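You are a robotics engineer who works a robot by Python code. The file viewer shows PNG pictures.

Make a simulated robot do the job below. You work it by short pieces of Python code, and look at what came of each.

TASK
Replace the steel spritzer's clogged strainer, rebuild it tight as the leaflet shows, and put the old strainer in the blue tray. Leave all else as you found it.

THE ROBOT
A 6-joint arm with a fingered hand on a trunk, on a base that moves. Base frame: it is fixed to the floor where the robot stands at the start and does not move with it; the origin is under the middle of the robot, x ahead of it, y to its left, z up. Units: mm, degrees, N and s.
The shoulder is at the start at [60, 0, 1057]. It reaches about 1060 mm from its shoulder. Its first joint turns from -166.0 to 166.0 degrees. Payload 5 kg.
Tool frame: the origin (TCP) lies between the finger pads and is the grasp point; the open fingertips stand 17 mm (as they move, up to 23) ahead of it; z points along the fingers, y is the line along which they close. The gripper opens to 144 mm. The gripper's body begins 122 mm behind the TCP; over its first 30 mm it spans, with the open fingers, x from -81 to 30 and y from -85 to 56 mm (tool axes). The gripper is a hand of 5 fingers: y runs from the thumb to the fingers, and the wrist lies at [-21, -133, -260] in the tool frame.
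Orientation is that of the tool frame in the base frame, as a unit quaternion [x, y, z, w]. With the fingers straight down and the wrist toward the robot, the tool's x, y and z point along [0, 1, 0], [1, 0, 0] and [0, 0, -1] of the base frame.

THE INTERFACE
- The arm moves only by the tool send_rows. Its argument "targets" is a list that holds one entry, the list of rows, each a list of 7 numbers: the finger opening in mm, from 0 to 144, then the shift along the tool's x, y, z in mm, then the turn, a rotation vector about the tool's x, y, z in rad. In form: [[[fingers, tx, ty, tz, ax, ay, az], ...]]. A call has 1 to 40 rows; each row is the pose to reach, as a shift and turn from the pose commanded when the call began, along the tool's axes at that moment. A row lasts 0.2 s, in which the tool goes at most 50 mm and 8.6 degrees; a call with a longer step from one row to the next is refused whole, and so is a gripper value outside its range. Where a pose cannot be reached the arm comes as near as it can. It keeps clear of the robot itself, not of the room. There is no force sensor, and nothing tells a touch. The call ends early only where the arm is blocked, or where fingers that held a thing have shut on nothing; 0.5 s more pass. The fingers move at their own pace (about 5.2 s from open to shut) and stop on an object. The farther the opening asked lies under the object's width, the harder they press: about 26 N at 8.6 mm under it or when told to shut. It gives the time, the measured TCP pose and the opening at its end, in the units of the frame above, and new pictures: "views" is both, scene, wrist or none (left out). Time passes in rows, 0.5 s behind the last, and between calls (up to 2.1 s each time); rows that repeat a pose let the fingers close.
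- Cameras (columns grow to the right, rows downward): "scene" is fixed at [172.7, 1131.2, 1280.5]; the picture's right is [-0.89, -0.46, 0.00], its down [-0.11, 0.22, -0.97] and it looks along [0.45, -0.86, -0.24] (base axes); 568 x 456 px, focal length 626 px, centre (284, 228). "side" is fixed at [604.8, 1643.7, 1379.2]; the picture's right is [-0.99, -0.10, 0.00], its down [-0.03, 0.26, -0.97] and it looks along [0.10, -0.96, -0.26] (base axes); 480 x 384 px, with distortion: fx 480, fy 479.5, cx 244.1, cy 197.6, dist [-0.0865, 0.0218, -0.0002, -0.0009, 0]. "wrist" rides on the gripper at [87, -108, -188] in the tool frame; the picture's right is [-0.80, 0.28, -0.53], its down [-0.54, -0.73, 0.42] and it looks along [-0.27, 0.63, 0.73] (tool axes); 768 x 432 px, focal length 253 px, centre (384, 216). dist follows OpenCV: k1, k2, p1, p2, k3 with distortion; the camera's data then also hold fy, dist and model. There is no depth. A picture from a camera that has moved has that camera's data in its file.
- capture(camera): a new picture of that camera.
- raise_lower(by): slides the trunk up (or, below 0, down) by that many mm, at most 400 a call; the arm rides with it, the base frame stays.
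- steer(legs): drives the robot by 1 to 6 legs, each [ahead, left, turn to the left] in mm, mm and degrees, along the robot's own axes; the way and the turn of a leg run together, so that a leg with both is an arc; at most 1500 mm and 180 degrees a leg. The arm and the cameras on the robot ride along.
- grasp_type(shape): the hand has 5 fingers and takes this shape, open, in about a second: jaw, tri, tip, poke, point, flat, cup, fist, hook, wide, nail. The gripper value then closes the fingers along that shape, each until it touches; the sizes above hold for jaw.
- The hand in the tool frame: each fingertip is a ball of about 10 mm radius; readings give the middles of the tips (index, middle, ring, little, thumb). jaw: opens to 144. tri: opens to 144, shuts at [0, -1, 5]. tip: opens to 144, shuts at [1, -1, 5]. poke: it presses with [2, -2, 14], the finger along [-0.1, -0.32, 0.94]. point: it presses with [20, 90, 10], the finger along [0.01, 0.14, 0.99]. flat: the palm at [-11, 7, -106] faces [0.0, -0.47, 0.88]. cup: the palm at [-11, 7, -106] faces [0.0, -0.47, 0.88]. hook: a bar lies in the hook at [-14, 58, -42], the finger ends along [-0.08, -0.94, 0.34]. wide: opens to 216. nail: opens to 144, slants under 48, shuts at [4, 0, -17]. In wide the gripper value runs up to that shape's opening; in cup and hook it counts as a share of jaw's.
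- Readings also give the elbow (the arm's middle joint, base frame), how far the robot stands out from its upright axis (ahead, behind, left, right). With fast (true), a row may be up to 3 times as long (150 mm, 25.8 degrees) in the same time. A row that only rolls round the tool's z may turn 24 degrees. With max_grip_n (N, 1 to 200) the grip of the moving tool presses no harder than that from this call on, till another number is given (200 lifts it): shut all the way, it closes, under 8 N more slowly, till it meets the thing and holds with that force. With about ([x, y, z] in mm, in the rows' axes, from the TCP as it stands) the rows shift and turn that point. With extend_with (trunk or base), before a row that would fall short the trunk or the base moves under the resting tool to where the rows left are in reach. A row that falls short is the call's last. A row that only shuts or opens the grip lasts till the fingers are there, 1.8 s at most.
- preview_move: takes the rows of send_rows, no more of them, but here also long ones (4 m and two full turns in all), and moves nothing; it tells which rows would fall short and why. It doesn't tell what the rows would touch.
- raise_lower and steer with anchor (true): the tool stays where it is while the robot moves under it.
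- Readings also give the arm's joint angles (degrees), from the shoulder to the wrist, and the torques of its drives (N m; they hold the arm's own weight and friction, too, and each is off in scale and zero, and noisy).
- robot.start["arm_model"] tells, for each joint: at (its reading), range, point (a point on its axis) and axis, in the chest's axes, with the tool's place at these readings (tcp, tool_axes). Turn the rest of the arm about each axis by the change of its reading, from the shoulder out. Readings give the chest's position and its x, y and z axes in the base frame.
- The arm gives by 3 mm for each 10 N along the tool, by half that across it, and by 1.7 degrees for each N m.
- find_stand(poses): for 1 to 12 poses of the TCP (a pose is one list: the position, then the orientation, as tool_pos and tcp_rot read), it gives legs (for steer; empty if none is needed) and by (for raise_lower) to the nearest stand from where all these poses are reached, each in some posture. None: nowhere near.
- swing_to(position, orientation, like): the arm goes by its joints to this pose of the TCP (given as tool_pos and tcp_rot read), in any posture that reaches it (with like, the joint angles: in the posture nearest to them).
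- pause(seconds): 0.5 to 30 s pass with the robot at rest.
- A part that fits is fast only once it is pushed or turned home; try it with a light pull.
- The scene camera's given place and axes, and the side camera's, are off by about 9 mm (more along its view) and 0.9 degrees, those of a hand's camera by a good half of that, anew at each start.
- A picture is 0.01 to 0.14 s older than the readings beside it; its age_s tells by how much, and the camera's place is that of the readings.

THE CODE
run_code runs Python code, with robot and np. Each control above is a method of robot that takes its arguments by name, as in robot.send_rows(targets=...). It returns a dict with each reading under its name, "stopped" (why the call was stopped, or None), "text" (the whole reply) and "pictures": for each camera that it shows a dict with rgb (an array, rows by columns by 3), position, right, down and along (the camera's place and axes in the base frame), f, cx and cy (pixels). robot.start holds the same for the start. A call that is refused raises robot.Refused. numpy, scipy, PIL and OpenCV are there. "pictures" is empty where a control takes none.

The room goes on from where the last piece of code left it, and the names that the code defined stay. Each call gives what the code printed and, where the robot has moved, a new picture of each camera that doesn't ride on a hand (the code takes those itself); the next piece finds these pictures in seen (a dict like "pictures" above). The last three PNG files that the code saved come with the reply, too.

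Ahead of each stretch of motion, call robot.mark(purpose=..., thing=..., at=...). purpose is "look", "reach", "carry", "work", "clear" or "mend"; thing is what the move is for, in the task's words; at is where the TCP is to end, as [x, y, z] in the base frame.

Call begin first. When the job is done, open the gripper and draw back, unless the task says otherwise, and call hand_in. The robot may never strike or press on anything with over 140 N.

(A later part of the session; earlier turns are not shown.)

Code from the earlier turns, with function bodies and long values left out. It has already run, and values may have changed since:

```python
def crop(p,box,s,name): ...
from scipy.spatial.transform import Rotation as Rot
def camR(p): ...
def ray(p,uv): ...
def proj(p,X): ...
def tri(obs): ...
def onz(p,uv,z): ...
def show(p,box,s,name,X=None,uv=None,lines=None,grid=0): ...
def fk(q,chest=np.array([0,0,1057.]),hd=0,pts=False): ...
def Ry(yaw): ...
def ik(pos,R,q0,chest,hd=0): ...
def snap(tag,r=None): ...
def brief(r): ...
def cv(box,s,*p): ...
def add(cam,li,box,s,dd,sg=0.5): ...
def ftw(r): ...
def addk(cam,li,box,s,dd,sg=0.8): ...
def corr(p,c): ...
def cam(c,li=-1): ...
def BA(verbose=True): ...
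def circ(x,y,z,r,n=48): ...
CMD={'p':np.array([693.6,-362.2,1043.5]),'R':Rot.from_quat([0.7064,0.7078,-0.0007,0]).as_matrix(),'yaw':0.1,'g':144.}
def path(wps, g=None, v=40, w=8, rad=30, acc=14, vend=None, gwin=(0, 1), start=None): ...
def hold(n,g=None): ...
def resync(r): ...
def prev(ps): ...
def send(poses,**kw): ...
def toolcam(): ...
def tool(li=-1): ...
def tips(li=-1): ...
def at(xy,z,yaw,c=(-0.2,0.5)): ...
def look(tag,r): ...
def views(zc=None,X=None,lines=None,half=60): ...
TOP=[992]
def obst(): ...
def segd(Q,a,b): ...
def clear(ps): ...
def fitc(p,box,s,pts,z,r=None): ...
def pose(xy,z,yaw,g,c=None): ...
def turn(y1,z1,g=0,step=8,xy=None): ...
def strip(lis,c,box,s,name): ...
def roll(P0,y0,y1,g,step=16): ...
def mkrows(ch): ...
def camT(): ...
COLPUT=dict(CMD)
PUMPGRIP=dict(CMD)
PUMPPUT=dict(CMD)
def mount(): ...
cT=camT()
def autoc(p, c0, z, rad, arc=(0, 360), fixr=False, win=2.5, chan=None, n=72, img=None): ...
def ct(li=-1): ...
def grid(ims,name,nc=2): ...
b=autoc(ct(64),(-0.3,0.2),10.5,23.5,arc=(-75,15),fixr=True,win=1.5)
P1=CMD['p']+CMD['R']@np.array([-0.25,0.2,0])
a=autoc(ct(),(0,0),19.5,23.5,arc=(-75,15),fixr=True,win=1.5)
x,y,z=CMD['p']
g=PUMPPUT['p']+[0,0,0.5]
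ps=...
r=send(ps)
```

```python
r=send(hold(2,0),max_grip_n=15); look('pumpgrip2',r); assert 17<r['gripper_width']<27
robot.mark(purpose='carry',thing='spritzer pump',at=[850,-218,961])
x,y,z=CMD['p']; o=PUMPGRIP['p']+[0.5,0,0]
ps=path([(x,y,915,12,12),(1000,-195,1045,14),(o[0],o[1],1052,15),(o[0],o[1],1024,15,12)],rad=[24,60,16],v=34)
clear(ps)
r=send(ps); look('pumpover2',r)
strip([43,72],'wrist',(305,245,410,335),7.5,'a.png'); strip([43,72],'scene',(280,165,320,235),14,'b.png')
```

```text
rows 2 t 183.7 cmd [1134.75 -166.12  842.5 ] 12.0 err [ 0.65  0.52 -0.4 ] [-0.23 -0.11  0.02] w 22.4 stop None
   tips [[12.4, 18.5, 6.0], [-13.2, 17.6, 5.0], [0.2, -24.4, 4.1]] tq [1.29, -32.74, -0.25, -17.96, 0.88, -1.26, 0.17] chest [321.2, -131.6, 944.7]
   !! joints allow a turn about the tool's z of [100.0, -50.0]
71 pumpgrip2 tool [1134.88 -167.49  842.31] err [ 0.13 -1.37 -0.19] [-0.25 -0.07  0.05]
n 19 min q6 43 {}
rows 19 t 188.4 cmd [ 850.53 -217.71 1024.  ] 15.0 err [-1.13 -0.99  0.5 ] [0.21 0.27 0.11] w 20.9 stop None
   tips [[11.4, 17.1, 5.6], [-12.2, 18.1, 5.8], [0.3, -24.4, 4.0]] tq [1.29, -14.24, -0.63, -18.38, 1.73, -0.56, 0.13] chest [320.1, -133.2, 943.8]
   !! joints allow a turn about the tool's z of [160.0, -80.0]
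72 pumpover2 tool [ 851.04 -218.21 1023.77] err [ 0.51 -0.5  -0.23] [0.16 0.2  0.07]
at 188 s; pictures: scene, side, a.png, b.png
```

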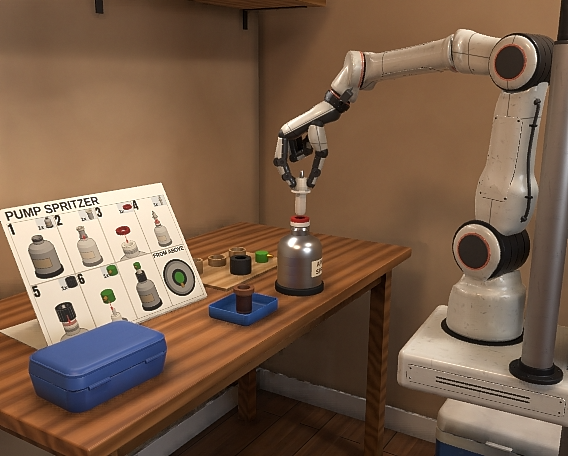

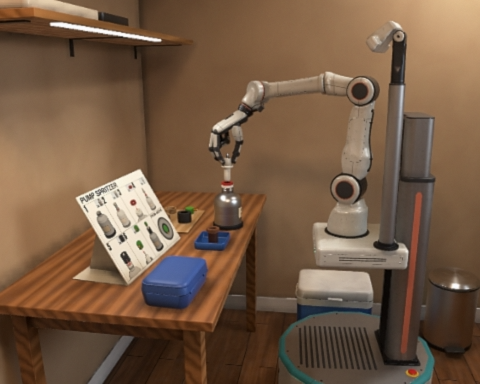

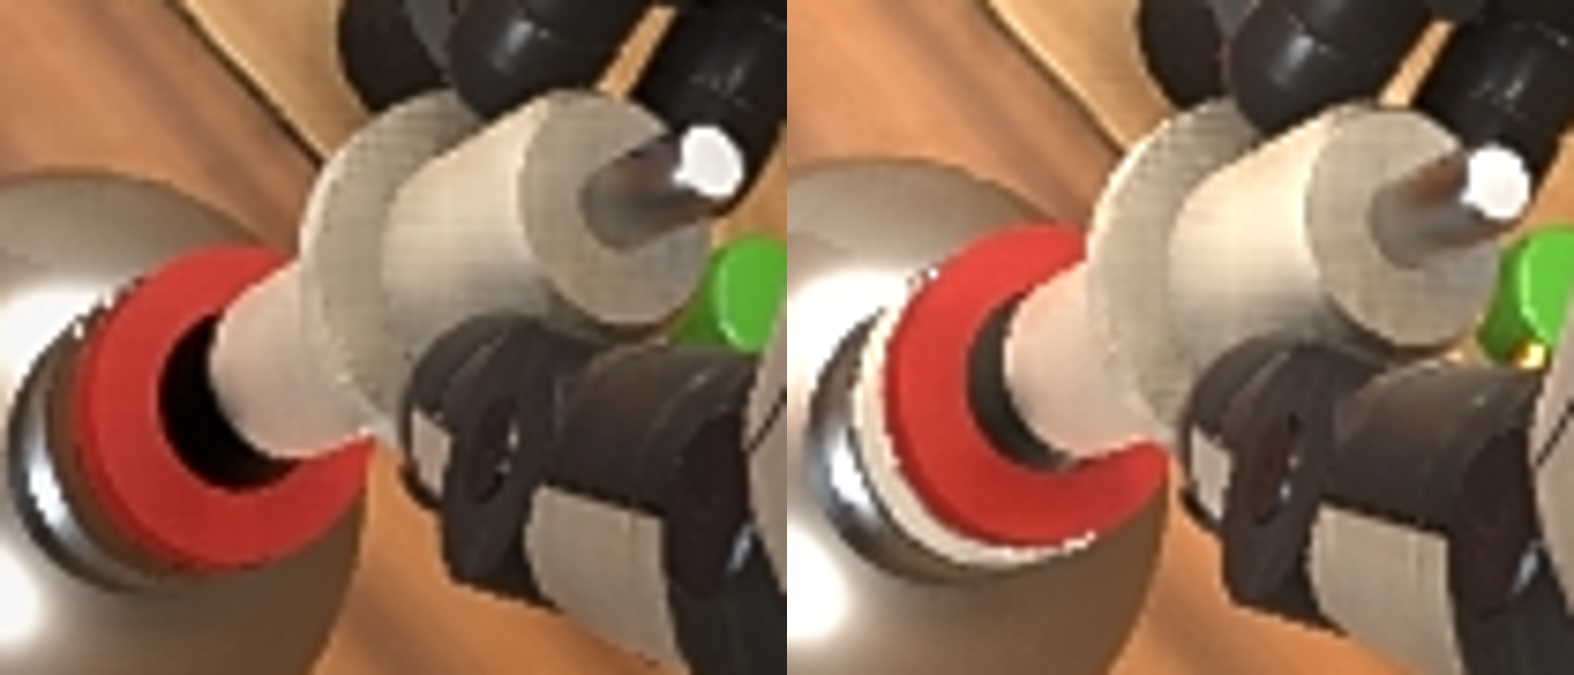

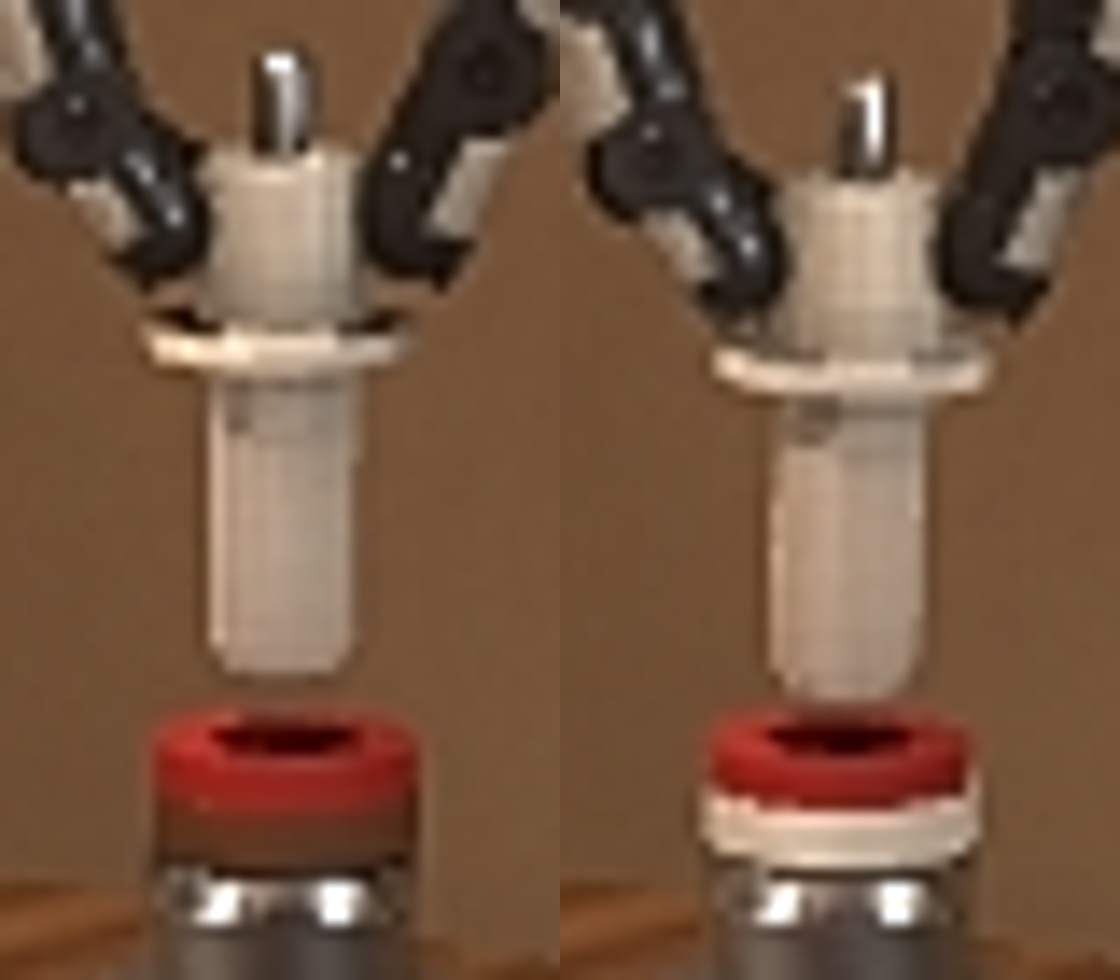

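```python
res={}
for li,uv,zg in [(43,(710,163),96.4),(72,(710,184),90.5)]:
    top=onz(cT,cv((305,245),7.5,*uv),-25)[:2]
    fl=autoc(ct(li),(-0.8,0.3),27.5,23.3,arc=(-10,60),fixr=True,win=2)
    tip=autoc(ct(li),(-0.5,0.5),79,13,arc=(-110,10),fixr=True,win=2)
    gh=autoc(ct(li),(-0.5,0.5),zg,13.4,arc=(-105,5),fixr=True,win=2,chan=(1,-1,0))
    go=autoc(ct(li),(-0.5,0.5),zg+8,23.3,arc=(-110,10),fixr=True,win=2,chan=(1,-1,0))
    print(li,'top',top,'fl',fl,'tip',tip,'hole',gh,'gasket low',go); res[li]=(top,tip[0],gh[0])
```

```text
43 top [-1.56  1.27] fl (array([-0.99,  2.09]), 23.3, 72, 0.2) tip (array([-0.45,  0.66]), 13, 72, 0.2) hole (array([-0.95, -0.51]), 13.4, 72, 0.1) gasket low (array([-0.17, -0.97]), 23.3, 72, 0.1)
72 top [-2.25 -0.96] fl (array([-1.41,  1.5 ]), 23.3, 70, 0.19) tip (array([-1.12,  1.4 ]), 13, 72, 0.1) hole (array([-0.33,  1.15]), 13.4, 72, 0.1) gasket low (array([-0.21,  1.39]), 23.3, 72, 0.18)
at 188 s; pictures: none, as the robot has not moved
```

```python
R0_=CMD['R']; R1=R0_@Rot.from_rotvec([0.027,0,0]).as_matrix(); tp=np.array([-1.1,1.4,80])
P1=CMD['p']+R0_@tp-R1@tp+R0_@np.array([1.0,0,0]); print(P1)
def dn(zs,g=0): return [(np.array([P1[0],P1[1],z]),CMD['yaw'],g,R1) for z in zs]
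r=send(dn([1021,1018,1014.5,1011,1007,1002,996])); look('pumpin1',r)
views(960,half=40)
```

```text
[ 852.36 -216.18 1024.01]
rows 7 t 190.3 cmd [ 852.36 -216.18  996.  ] 15.0 err [-0.26 -0.32 -0.6 ] [-0.02 -0.16 -0.05] w 20.9 stop None
   tips [[11.4, 17.1, 5.6], [-11.9, 18.2, 5.2], [0.3, -24.4, 4.0]] tq [0.68, -14.88, -0.69, -17.66, 1.61, -0.8, 0.17] chest [320.1, -133.1, 943.8]
   !! joints allow a turn about the tool's z of [160.0, -80.0]
73 pumpin1 tool [ 851.12 -215.95  994.41] err [-1.24  0.23 -1.59] [-0.   -0.04 -0.1 ]
at 190 s; pictures: scene, side, a.png, b.png
```

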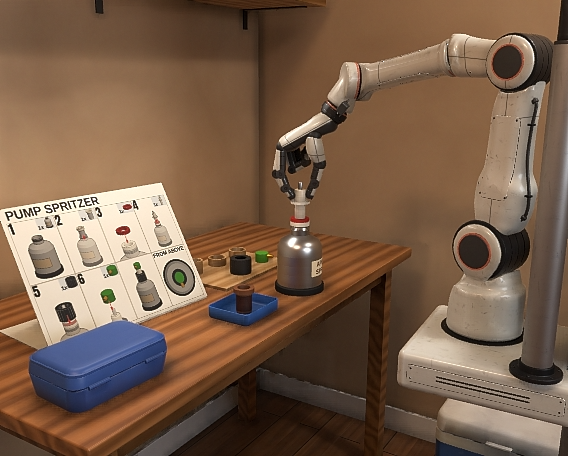

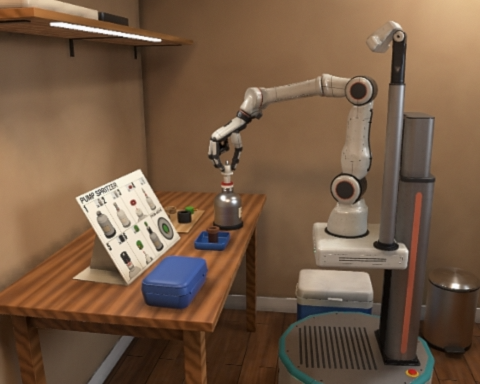

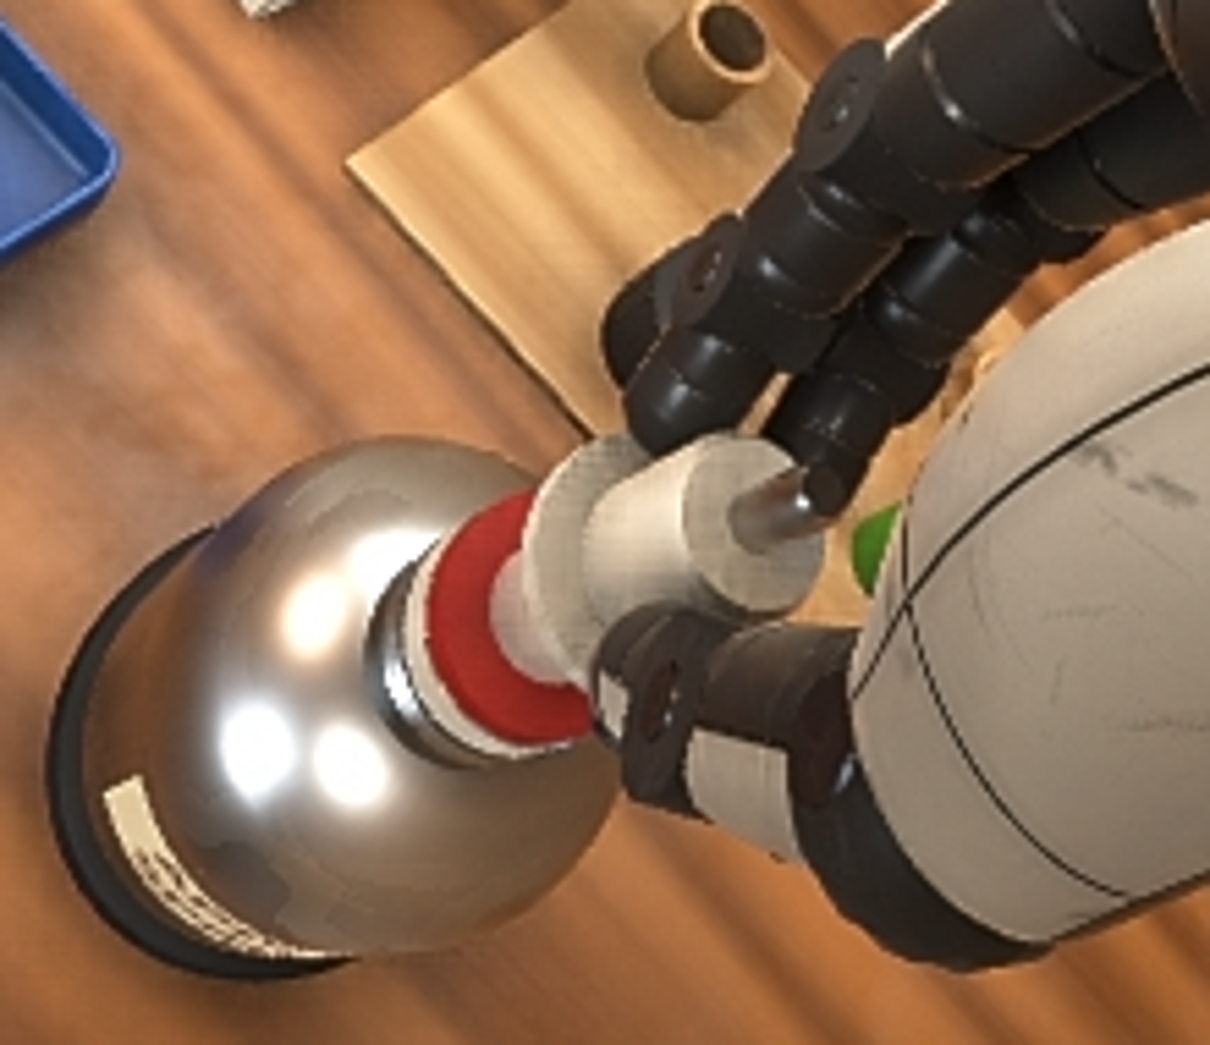

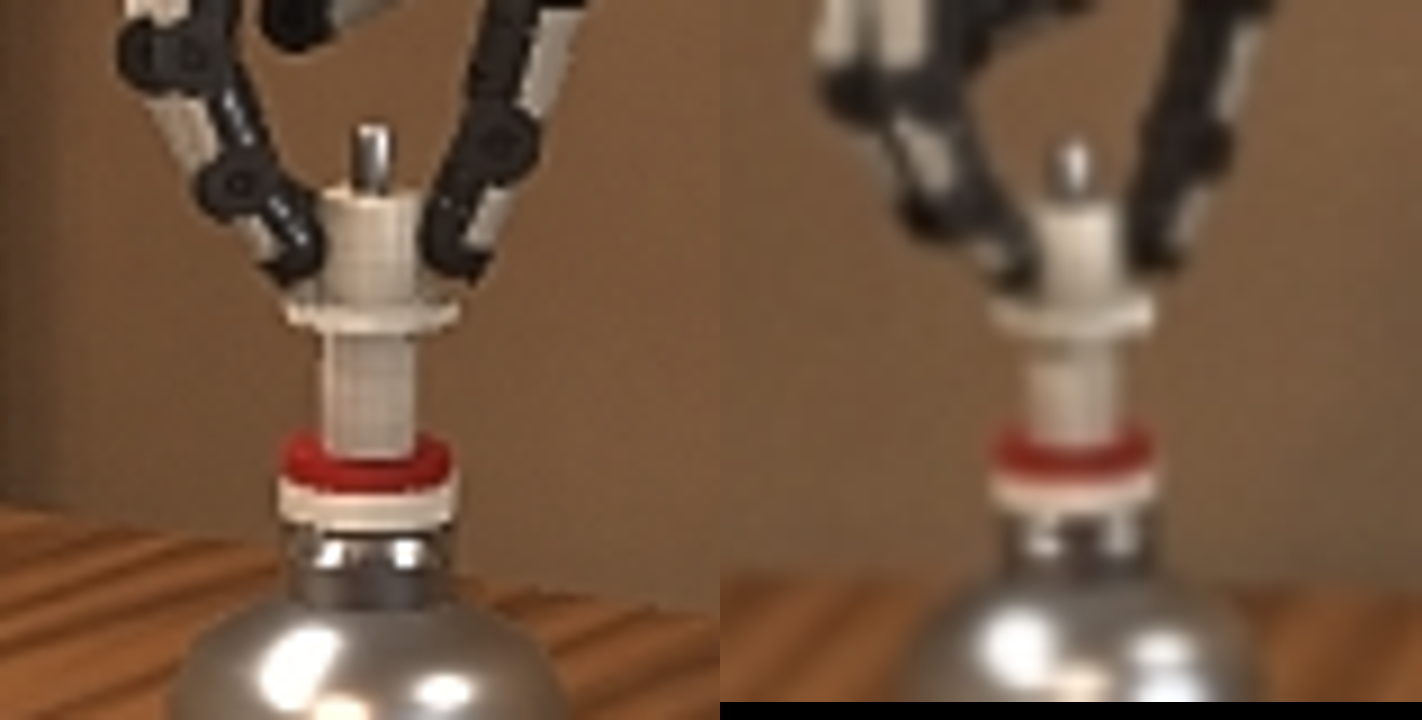

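```python
r=send(dn([991,983,975,968,963,960.5,959])); look('pumpin2',r)
strip([41,74],'wrist',(320,240,420,330),8,'a.png'); strip([41,74],'scene',(280,192,320,242),18,'b.png')
```

```text
rows 7 t 192.0 cmd [ 852.36 -216.18  959.  ] 15.0 err [ 0.64 -1.82  0.9 ] [-0.02 -0.16 -0.05] w 20.9 stop None
   tips [[11.4, 17.1, 5.6], [-11.9, 18.2, 5.2], [0.3, -24.4, 4.0]] tq [1.31, -14.96, -0.54, -17.06, 1.46, -0.76, 0.16] chest [320.1, -133.1, 943.8]
   !! joints allow a turn about the tool's z of [180.0, -90.0]
74 pumpin2 tool [ 853.16 -215.48  958.88] err [ 0.8   0.7  -0.12] [-0.02 -0.06  0.06]
at 192 s; pictures: scene, side, a.png, b.png
```

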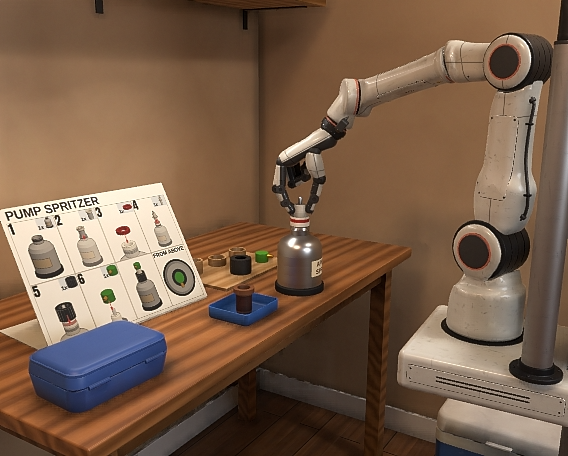

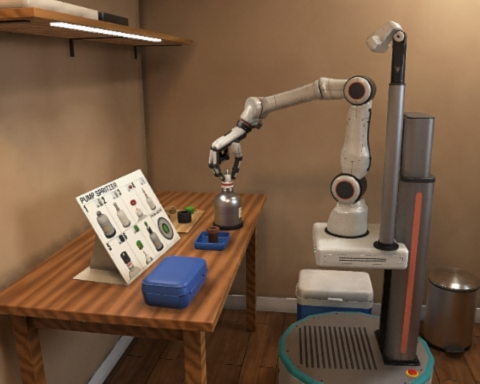

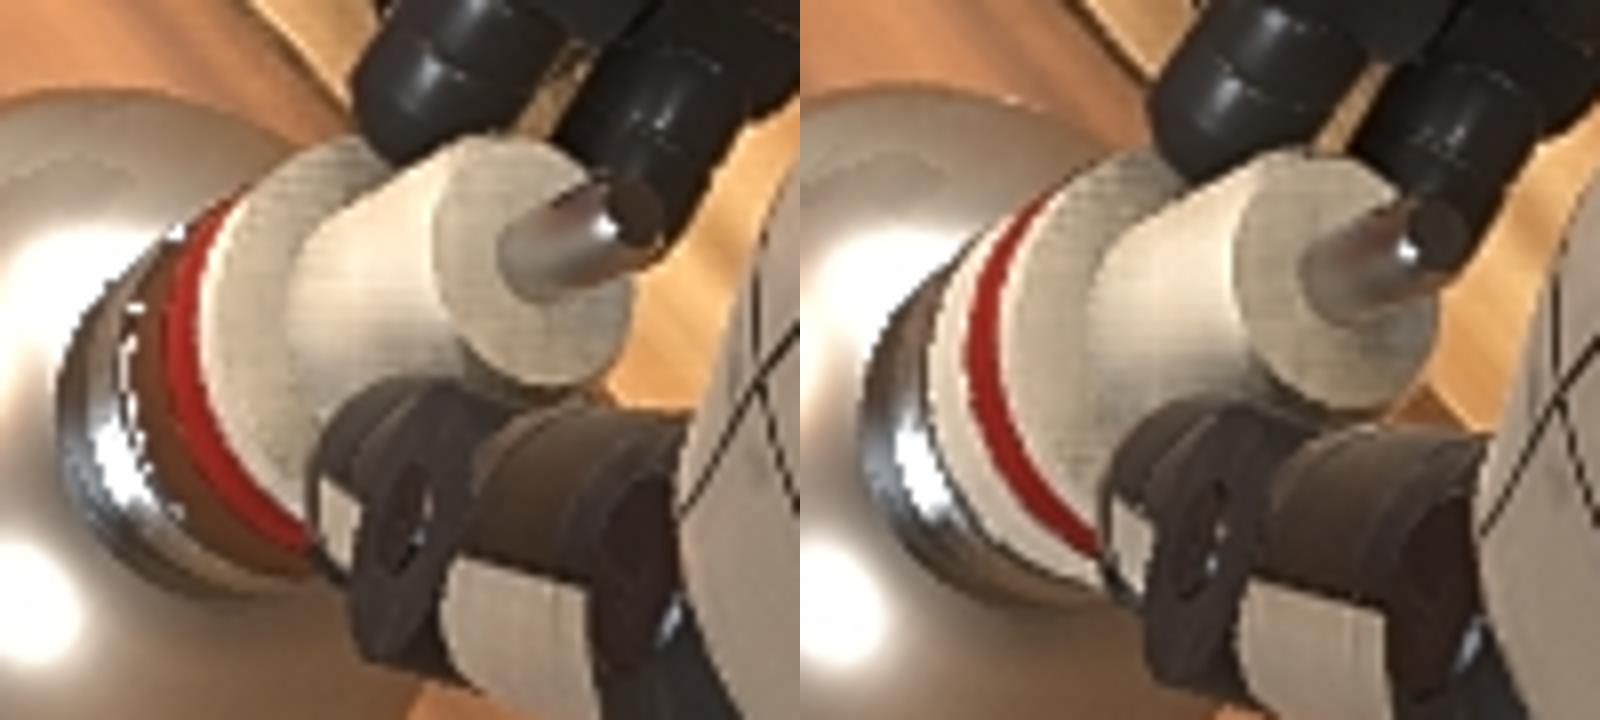

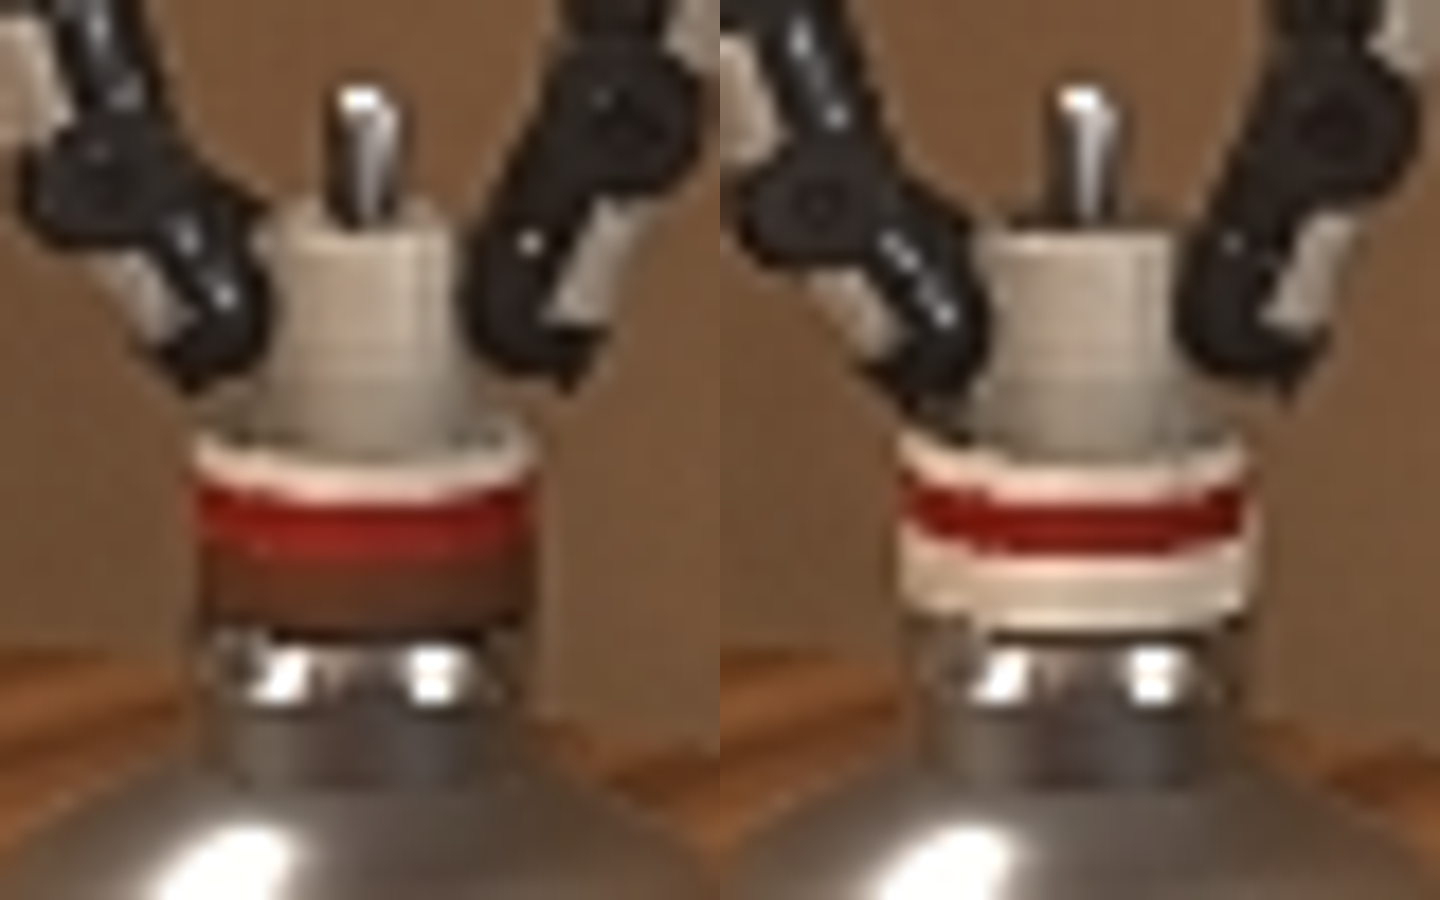

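```python
P1=P1+[-0.6,-0.4,0]
r=send(dn([958.6,957.2])); look('pumppress',r)
robot.mark(purpose='clear',thing='spritzer pump',at=list(CMD['p']))
r=send(dn([958.8])+dn([958.8,958.8],56)); look('pumprel2',r); assert r['gripper_width']>45
strip([40,76],'wrist',(320,240,420,330),8,'a.png'); strip([40,76],'scene',(280,192,320,242),18,'b.png')
TOP[0]=990
x,y,z=CMD['p']; g=COLPUT['p']
ps=path([(x,y,1040,15,20),(960,-225,1012,48),(g[0],g[1],885,75),(g[0],g[1],g[2],75,18)],rad=[26,60,35],v=36,g=72)
clear(ps)
```

```text
rows 2 t 192.6 cmd [ 851.76 -216.58  957.2 ] 15.0 err [ 0.94 -1.72  2.3 ] [-0.11 -0.09 -0.04] w 20.9 stop None
   tips [[12.7, 17.1, 5.1], [-11.9, 18.2, 5.2], [0.3, -24.4, 4.0]] tq [1.49, -13.5, -0.23, -15.17, 1.11, -0.63, 0.08] chest [320.0, -133.1, 943.9]
   !! joints allow a turn about the tool's z of [180.0, -90.0]
75 pumppress tool [ 852.88 -215.83  958.55] err [1.13 0.75 1.35] [-0.03 -0.13  0.05]
rows 3 t 194.6 cmd [ 851.76 -216.58  958.8 ] 15.0 err [-0.26  0.28  0.9 ] [-0.11 -0.09 -0.04] w 55.0 stop None
   tips [[11.9, 37.6, 6.2], [-12.3, 38.3, 6.2], [0.1, -39.5, 4.0]] tq [1.33, -14.43, -0.25, -16.98, 1.43, -0.63, 0.16] chest [320.1, -133.1, 943.8]
   !! joints allow a turn about the tool's z of [180.0, -90.0]
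76 pumprel2 tool [ 852.49 -216.56  960.15] err [0.73 0.03 1.35] [-0.12 -0.09 -0.01]
n 19 min q6 56 {('palm', 'bottle'): (40, 0), ('ring', 'bottle'): (27, 0), ('thumb', 'bottle'): (6, 0)}
at 195 s; pictures: scene, side, a.png, b.png
```

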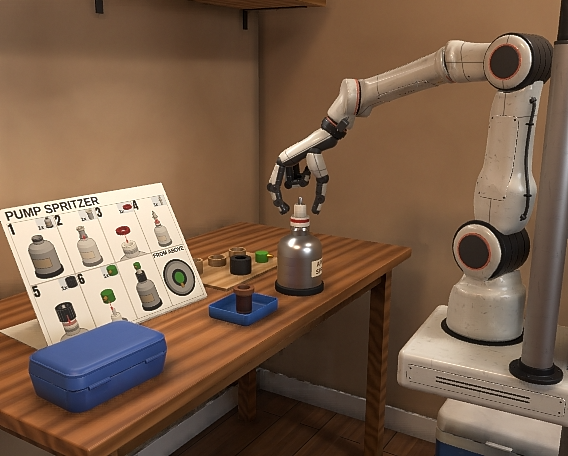

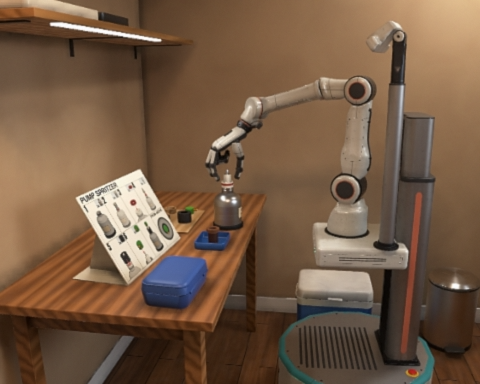

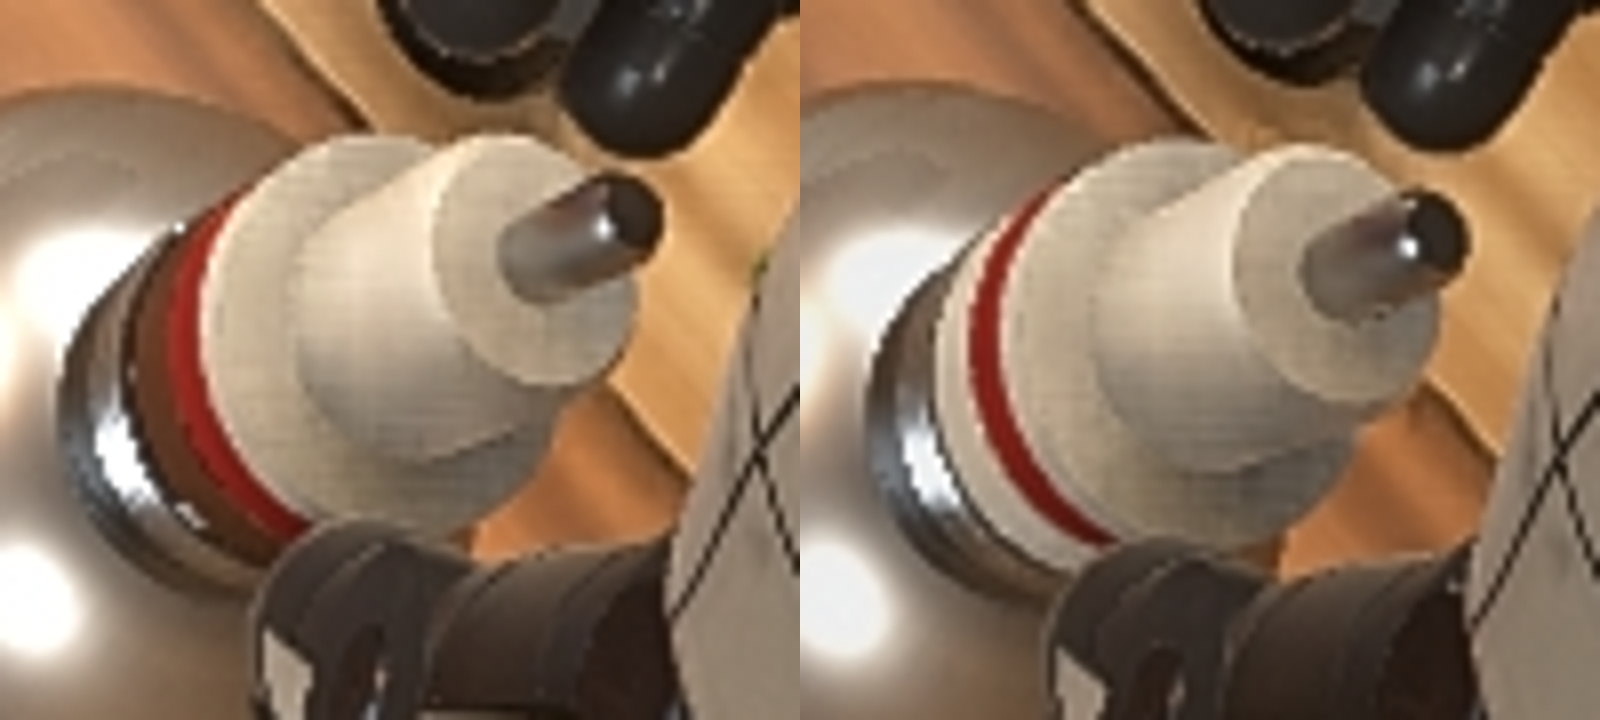

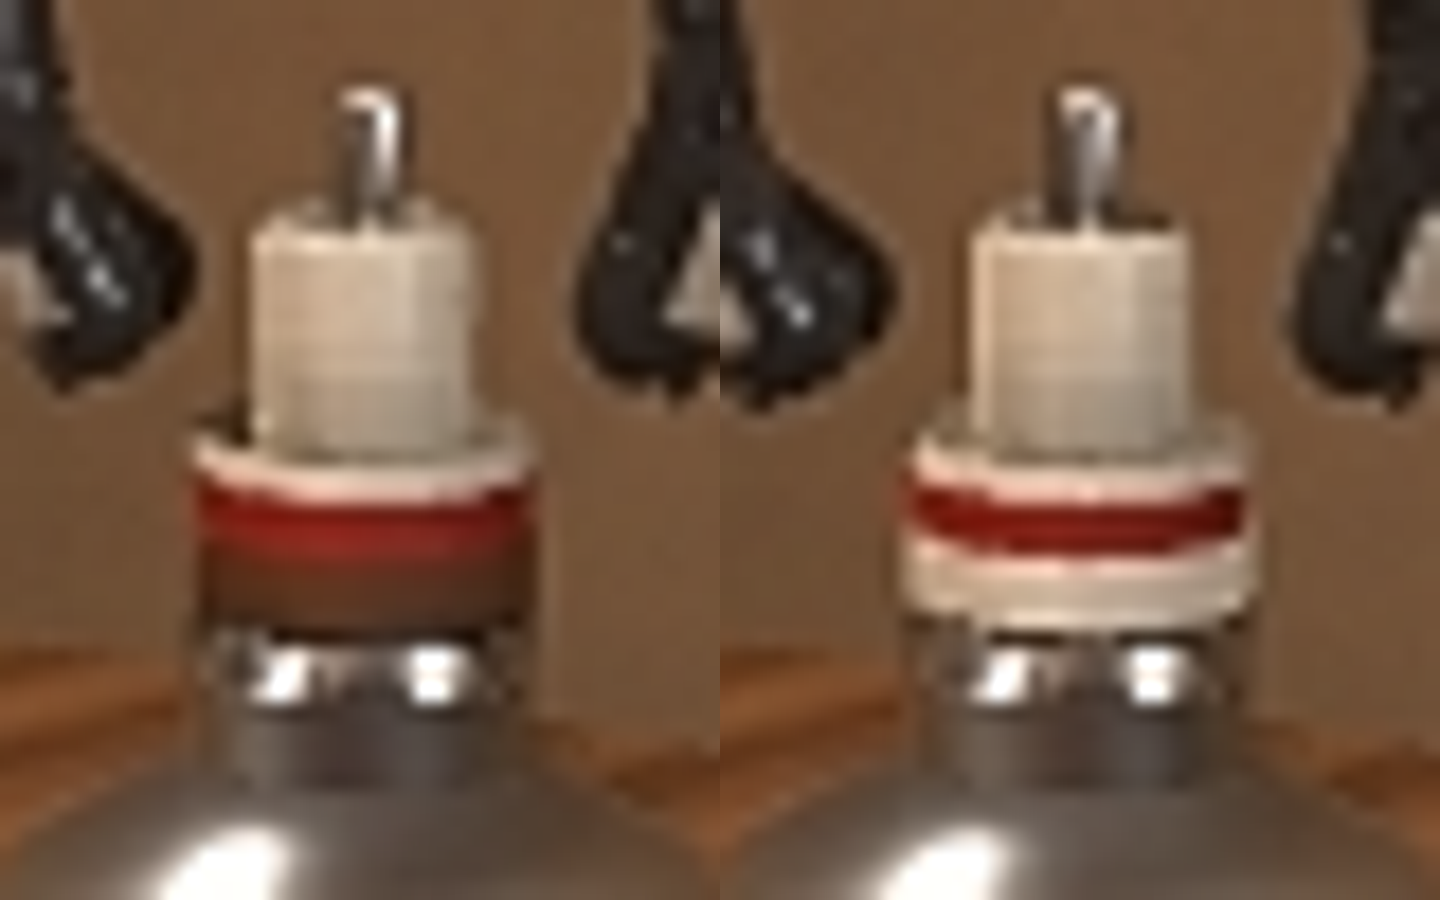

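```python
robot.mark(purpose='reach',thing='spritzer collar',at=list(g))
r=send(ps); look('collarpre2',r)
for li in (37,38,39,77): print(li,autoc(ct(li),(0,0),-13,15.8,win=2.5))
strip([37,39,77],'wrist',(330,230,420,320),6,'c.png')
```

```text
rows 19 t 199.0 cmd [1034.95 -232.19  789.5 ] 75.0 err [ 0.35 -1.51 -0.5 ] [0.04 0.34 0.07] w 68.9 stop None
   tips [[11.7, 46.1, 5.6], [-12.1, 45.8, 6.1], [0.2, -48.0, 4.0]] tq [1.11, -33.9, -0.48, -14.48, 2.4, 1.43, 0.19] chest [320.6, -133.1, 945.3]
   !! joints allow a turn about the tool's z of [70.0, -30.0]
77 collarpre2 tool [1036.5  -232.13  788.56] err [ 1.55  0.06 -0.94] [-0.01  0.37  0.25]
37 (array([-0.2 , -0.36]), np.float64(15.84), 69, 0.13)
38 (array([ 0.01, -0.44]), np.float64(15.84), 71, 0.13)
39 (array([ 0.54, -1.16]), np.float64(15.88), 71, 0.12)
77 (array([ 1.98, -0.14]), np.float64(15.92), 69, 0.12)
at 199 s; pictures: scene, side, c.png
```

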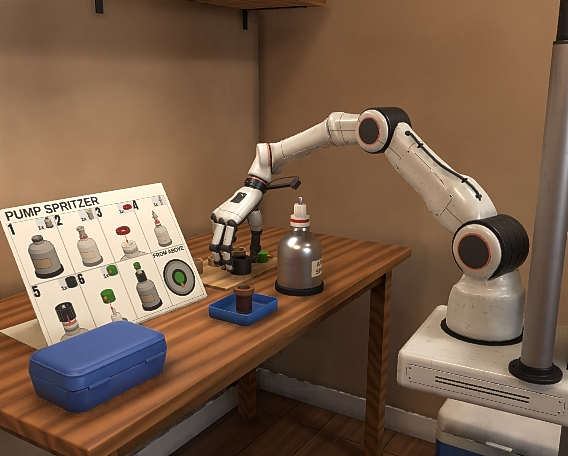

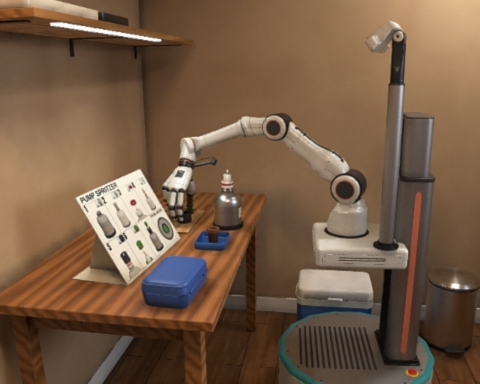

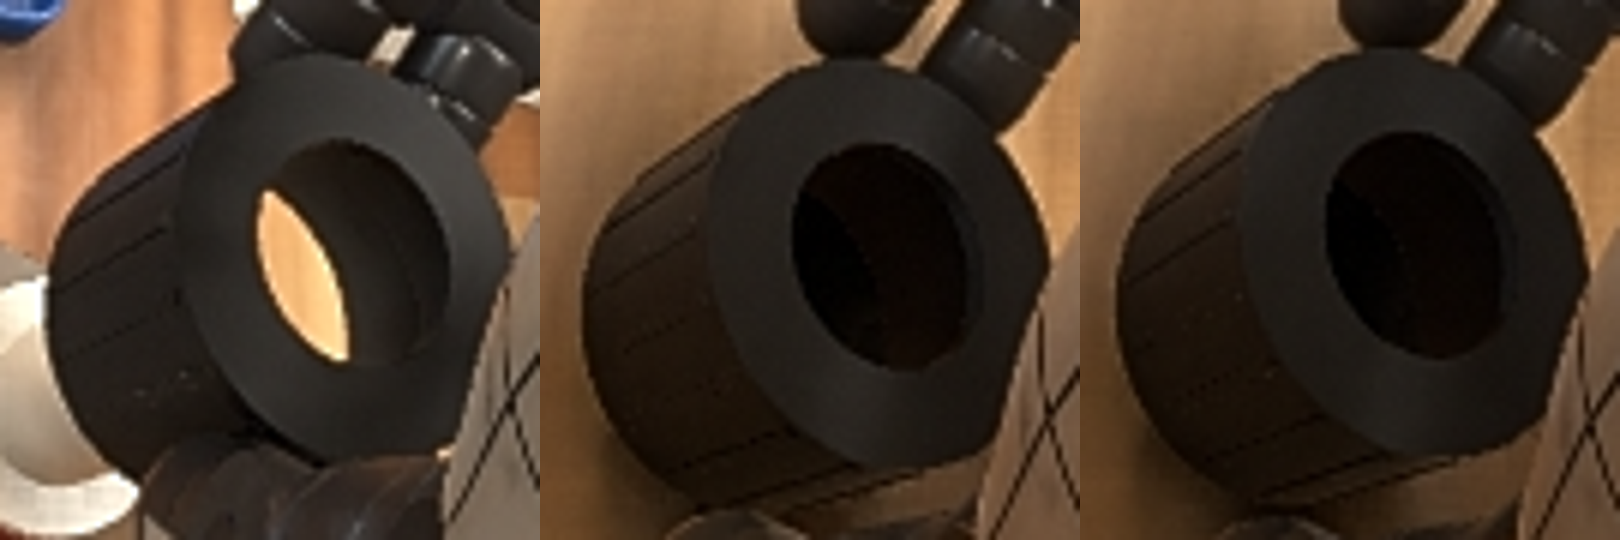

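```python
P1=CMD['p']+CMD['R']@np.array([1.6,0.4,0.3])
r=send([(P1,75,62),(P1,75,0),(P1,75,0)],max_grip_n=26); look('collargrip2',r); res=autoc(ct(),(0,0),-13,15.8); print(res)
assert 42<r['gripper_width']<50
robot.mark(purpose='carry',thing='spritzer collar',at=[851,-218,939])
AX=np.array([850.8,-217.8])
x,y,z=P1
ps=path([(x,y,870,75,18),(955,-225,1035,88),(AX[0],AX[1],1042,98),(AX[0],AX[1],1020,98,12)],rad=[30,50,14],v=34)
clear(ps)
r=send(ps); look('collarover',r)
for li,zt in ((37,1028.8),(79,1020)):
    print(li,'hole',autoc(ct(li),(0,0),-13,15.8),'low',autoc(ct(li),(0,0),29,28,arc=(-60,25),fixr=True,win=2),'flange',autoc(ct(li),(0,0),zt-933.5,23.3,arc=(-100,0),fixr=True,win=2,chan=(1,-1,0)))
strip([37,79],'wrist',(300,230,420,335),6.5,'a.png'); strip([37,79],'scene',(280,168,320,238),14,'b.png')
```

```text
rows 3 t 200.8 cmd [1033.51 -231.39  789.2 ] 75 err [ 1.19 -0.51 -1.  ] [0.04 0.34 0.07] w 48.6 stop None
   tips [[12.0, 34.8, 4.5], [-12.6, 35.4, 5.0], [-0.6, -34.1, 4.5]] tq [1.02, -33.78, -0.22, -15.01, 2.33, 1.49, 0.2] chest [320.6, -133.1, 945.3]
   !! joints allow a turn about the tool's z of [70.0, -30.0]
78 collargrip2 tool [1035.39 -232.05  789.18] err [ 1.89 -0.65 -0.02] [-0.06  0.26  0.08]
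(array([-0.12,  2.06]), np.float64(15.97), 69, 0.13)
n 16 min q6 92 {('thumb', 'bottle'): (37, 15)}
rows 16 t 204.5 cmd [ 850.8 -217.8 1020. ] 98.0 err [-0.4 -0.3  1.1] [-0.36  0.2   0.02] w 48.5 stop None
   tips [[12.0, 34.8, 4.5], [-12.6, 35.4, 5.0], [-0.6, -34.1, 4.5]] tq [0.96, -22.64, -0.5, -14.9, 1.97, 2.17, 0.17] chest [320.7, -132.3, 944.7]
   !! joints allow a turn about the tool's z of [240.0, 0.0]
79 collarover tool [ 851.63 -216.64 1022.23] err [0.83 1.16 2.23] [-0.15  0.11 -0.01]
37 hole (array([-0.2 , -0.36]), np.float64(15.84), 69, 0.13) low (array([ 0.78, -0.13]), 28, 72, 0.1) flange (array([-0.52, -0.65]), 23.3, 72, 0.18)
79 hole (array([0.03, 1.86]), np.float64(16.01), 68, 0.21) low (array([0.38, 2.26]), 28, 72, 0.19) flange (array([0.21, 0.52]), 23.3, 68, 0.2)
at 205 s; pictures: scene, side, a.png, b.png
```

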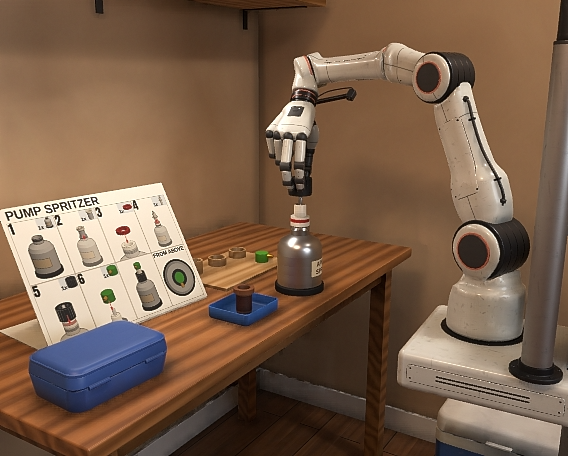

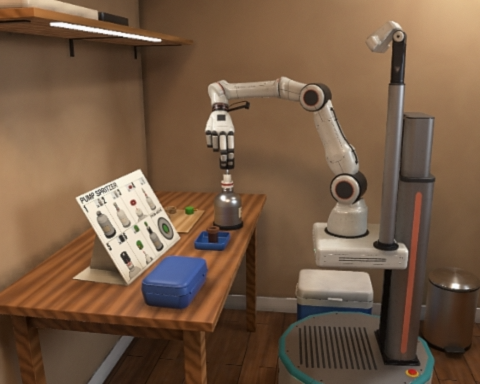

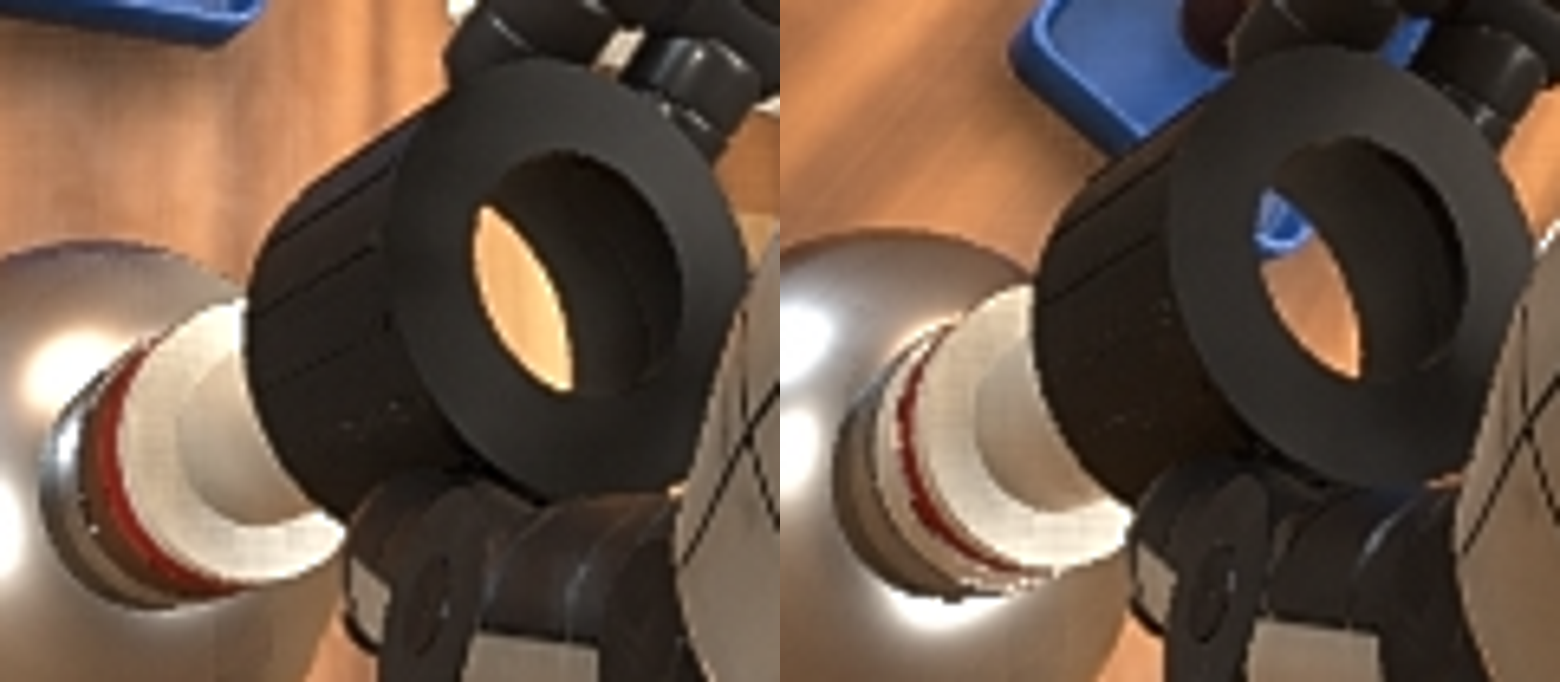

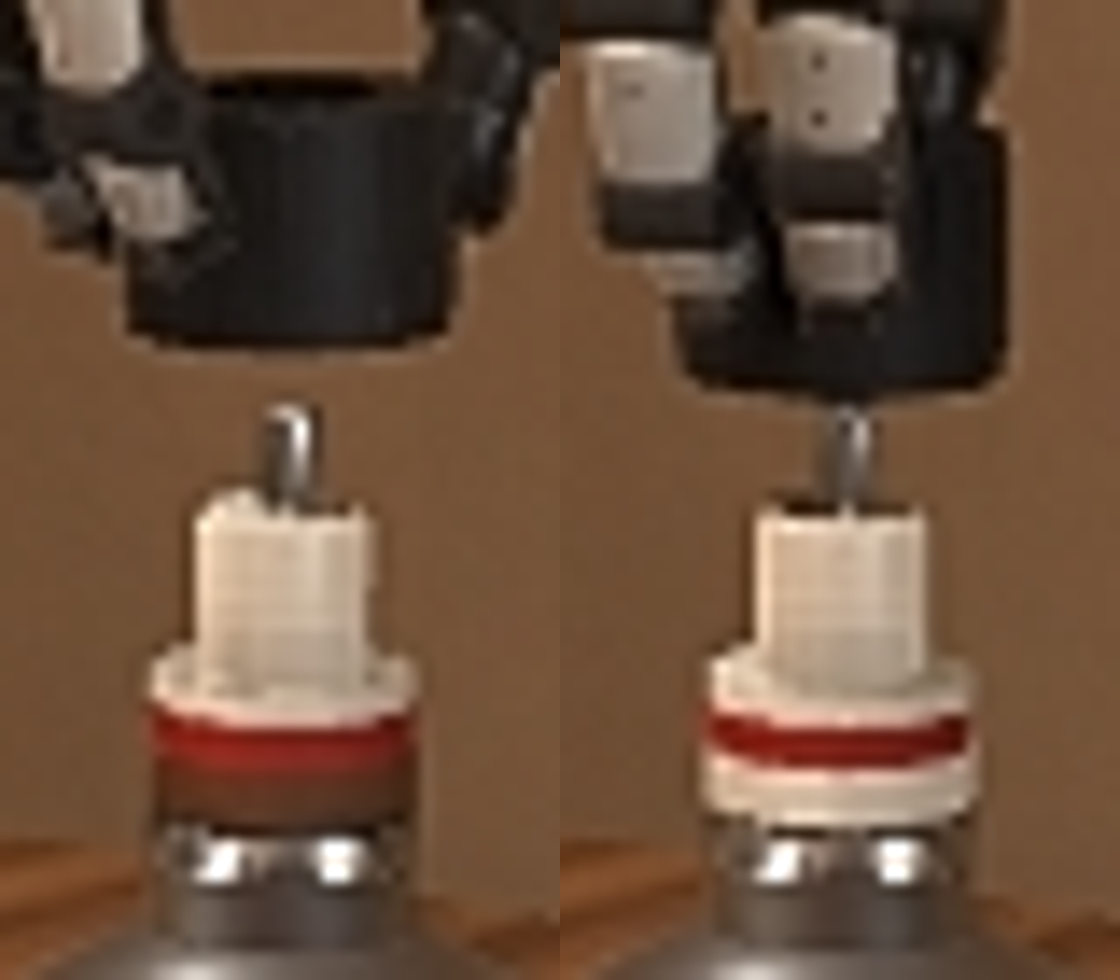

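```python
CC=(0,1.8)
r=send(path([at(AX,1010,98,CC),at(AX,971,98,CC)],v=12,rad=3)); look('collarlow',r)
li=80;zt=971.5
print(li,'hole',autoc(ct(li),(0,1.8),-13,15.8,win=1.5),'low',autoc(ct(li),(0,1.8),29,28,arc=(-60,25),fixr=True,win=2),'str',autoc(ct(li),(0,1.8),zt-915,23.5,arc=(-90,0),fixr=True,win=2))
views(945,half=36)
show(ct(),(315,230,420,325),10,'a.png',lines=[circ(0,2,zz,rr) for zz,rr in [(-13,15.9),(29,28),(zt-915,23.5),(zt-986,4.5),(zt-968,13.5)]])
```

```text
rows 5 t 206.1 cmd [ 851.05 -219.58  971.  ] 98.0 err [ 0.25  0.38 -0.8 ] [-0.36  0.2   0.02] w 48.5 stop None
   tips [[12.0, 34.8, 4.5], [-12.6, 35.4, 5.0], [-0.6, -34.1, 4.5]] tq [1.23, -23.44, -0.33, -14.17, 2.16, 1.97, 0.13] chest [320.7, -132.3, 944.7]
   !! joints allow a turn about the tool's z of [260.0, 0.0]
80 collarlow tool [ 850.52 -219.19  970.37] err [-0.53  0.39 -0.63] [-0.24  0.17 -0.06]
80 hole (array([0.02, 2.11]), np.float64(15.86), 64, 0.16) low (array([0.39, 2.18]), 28, 65, 0.21) str (array([-1.67,  2.67]), 23.5, 71, 0.1)
at 206 s; pictures: scene, side, b.png, a.png
```

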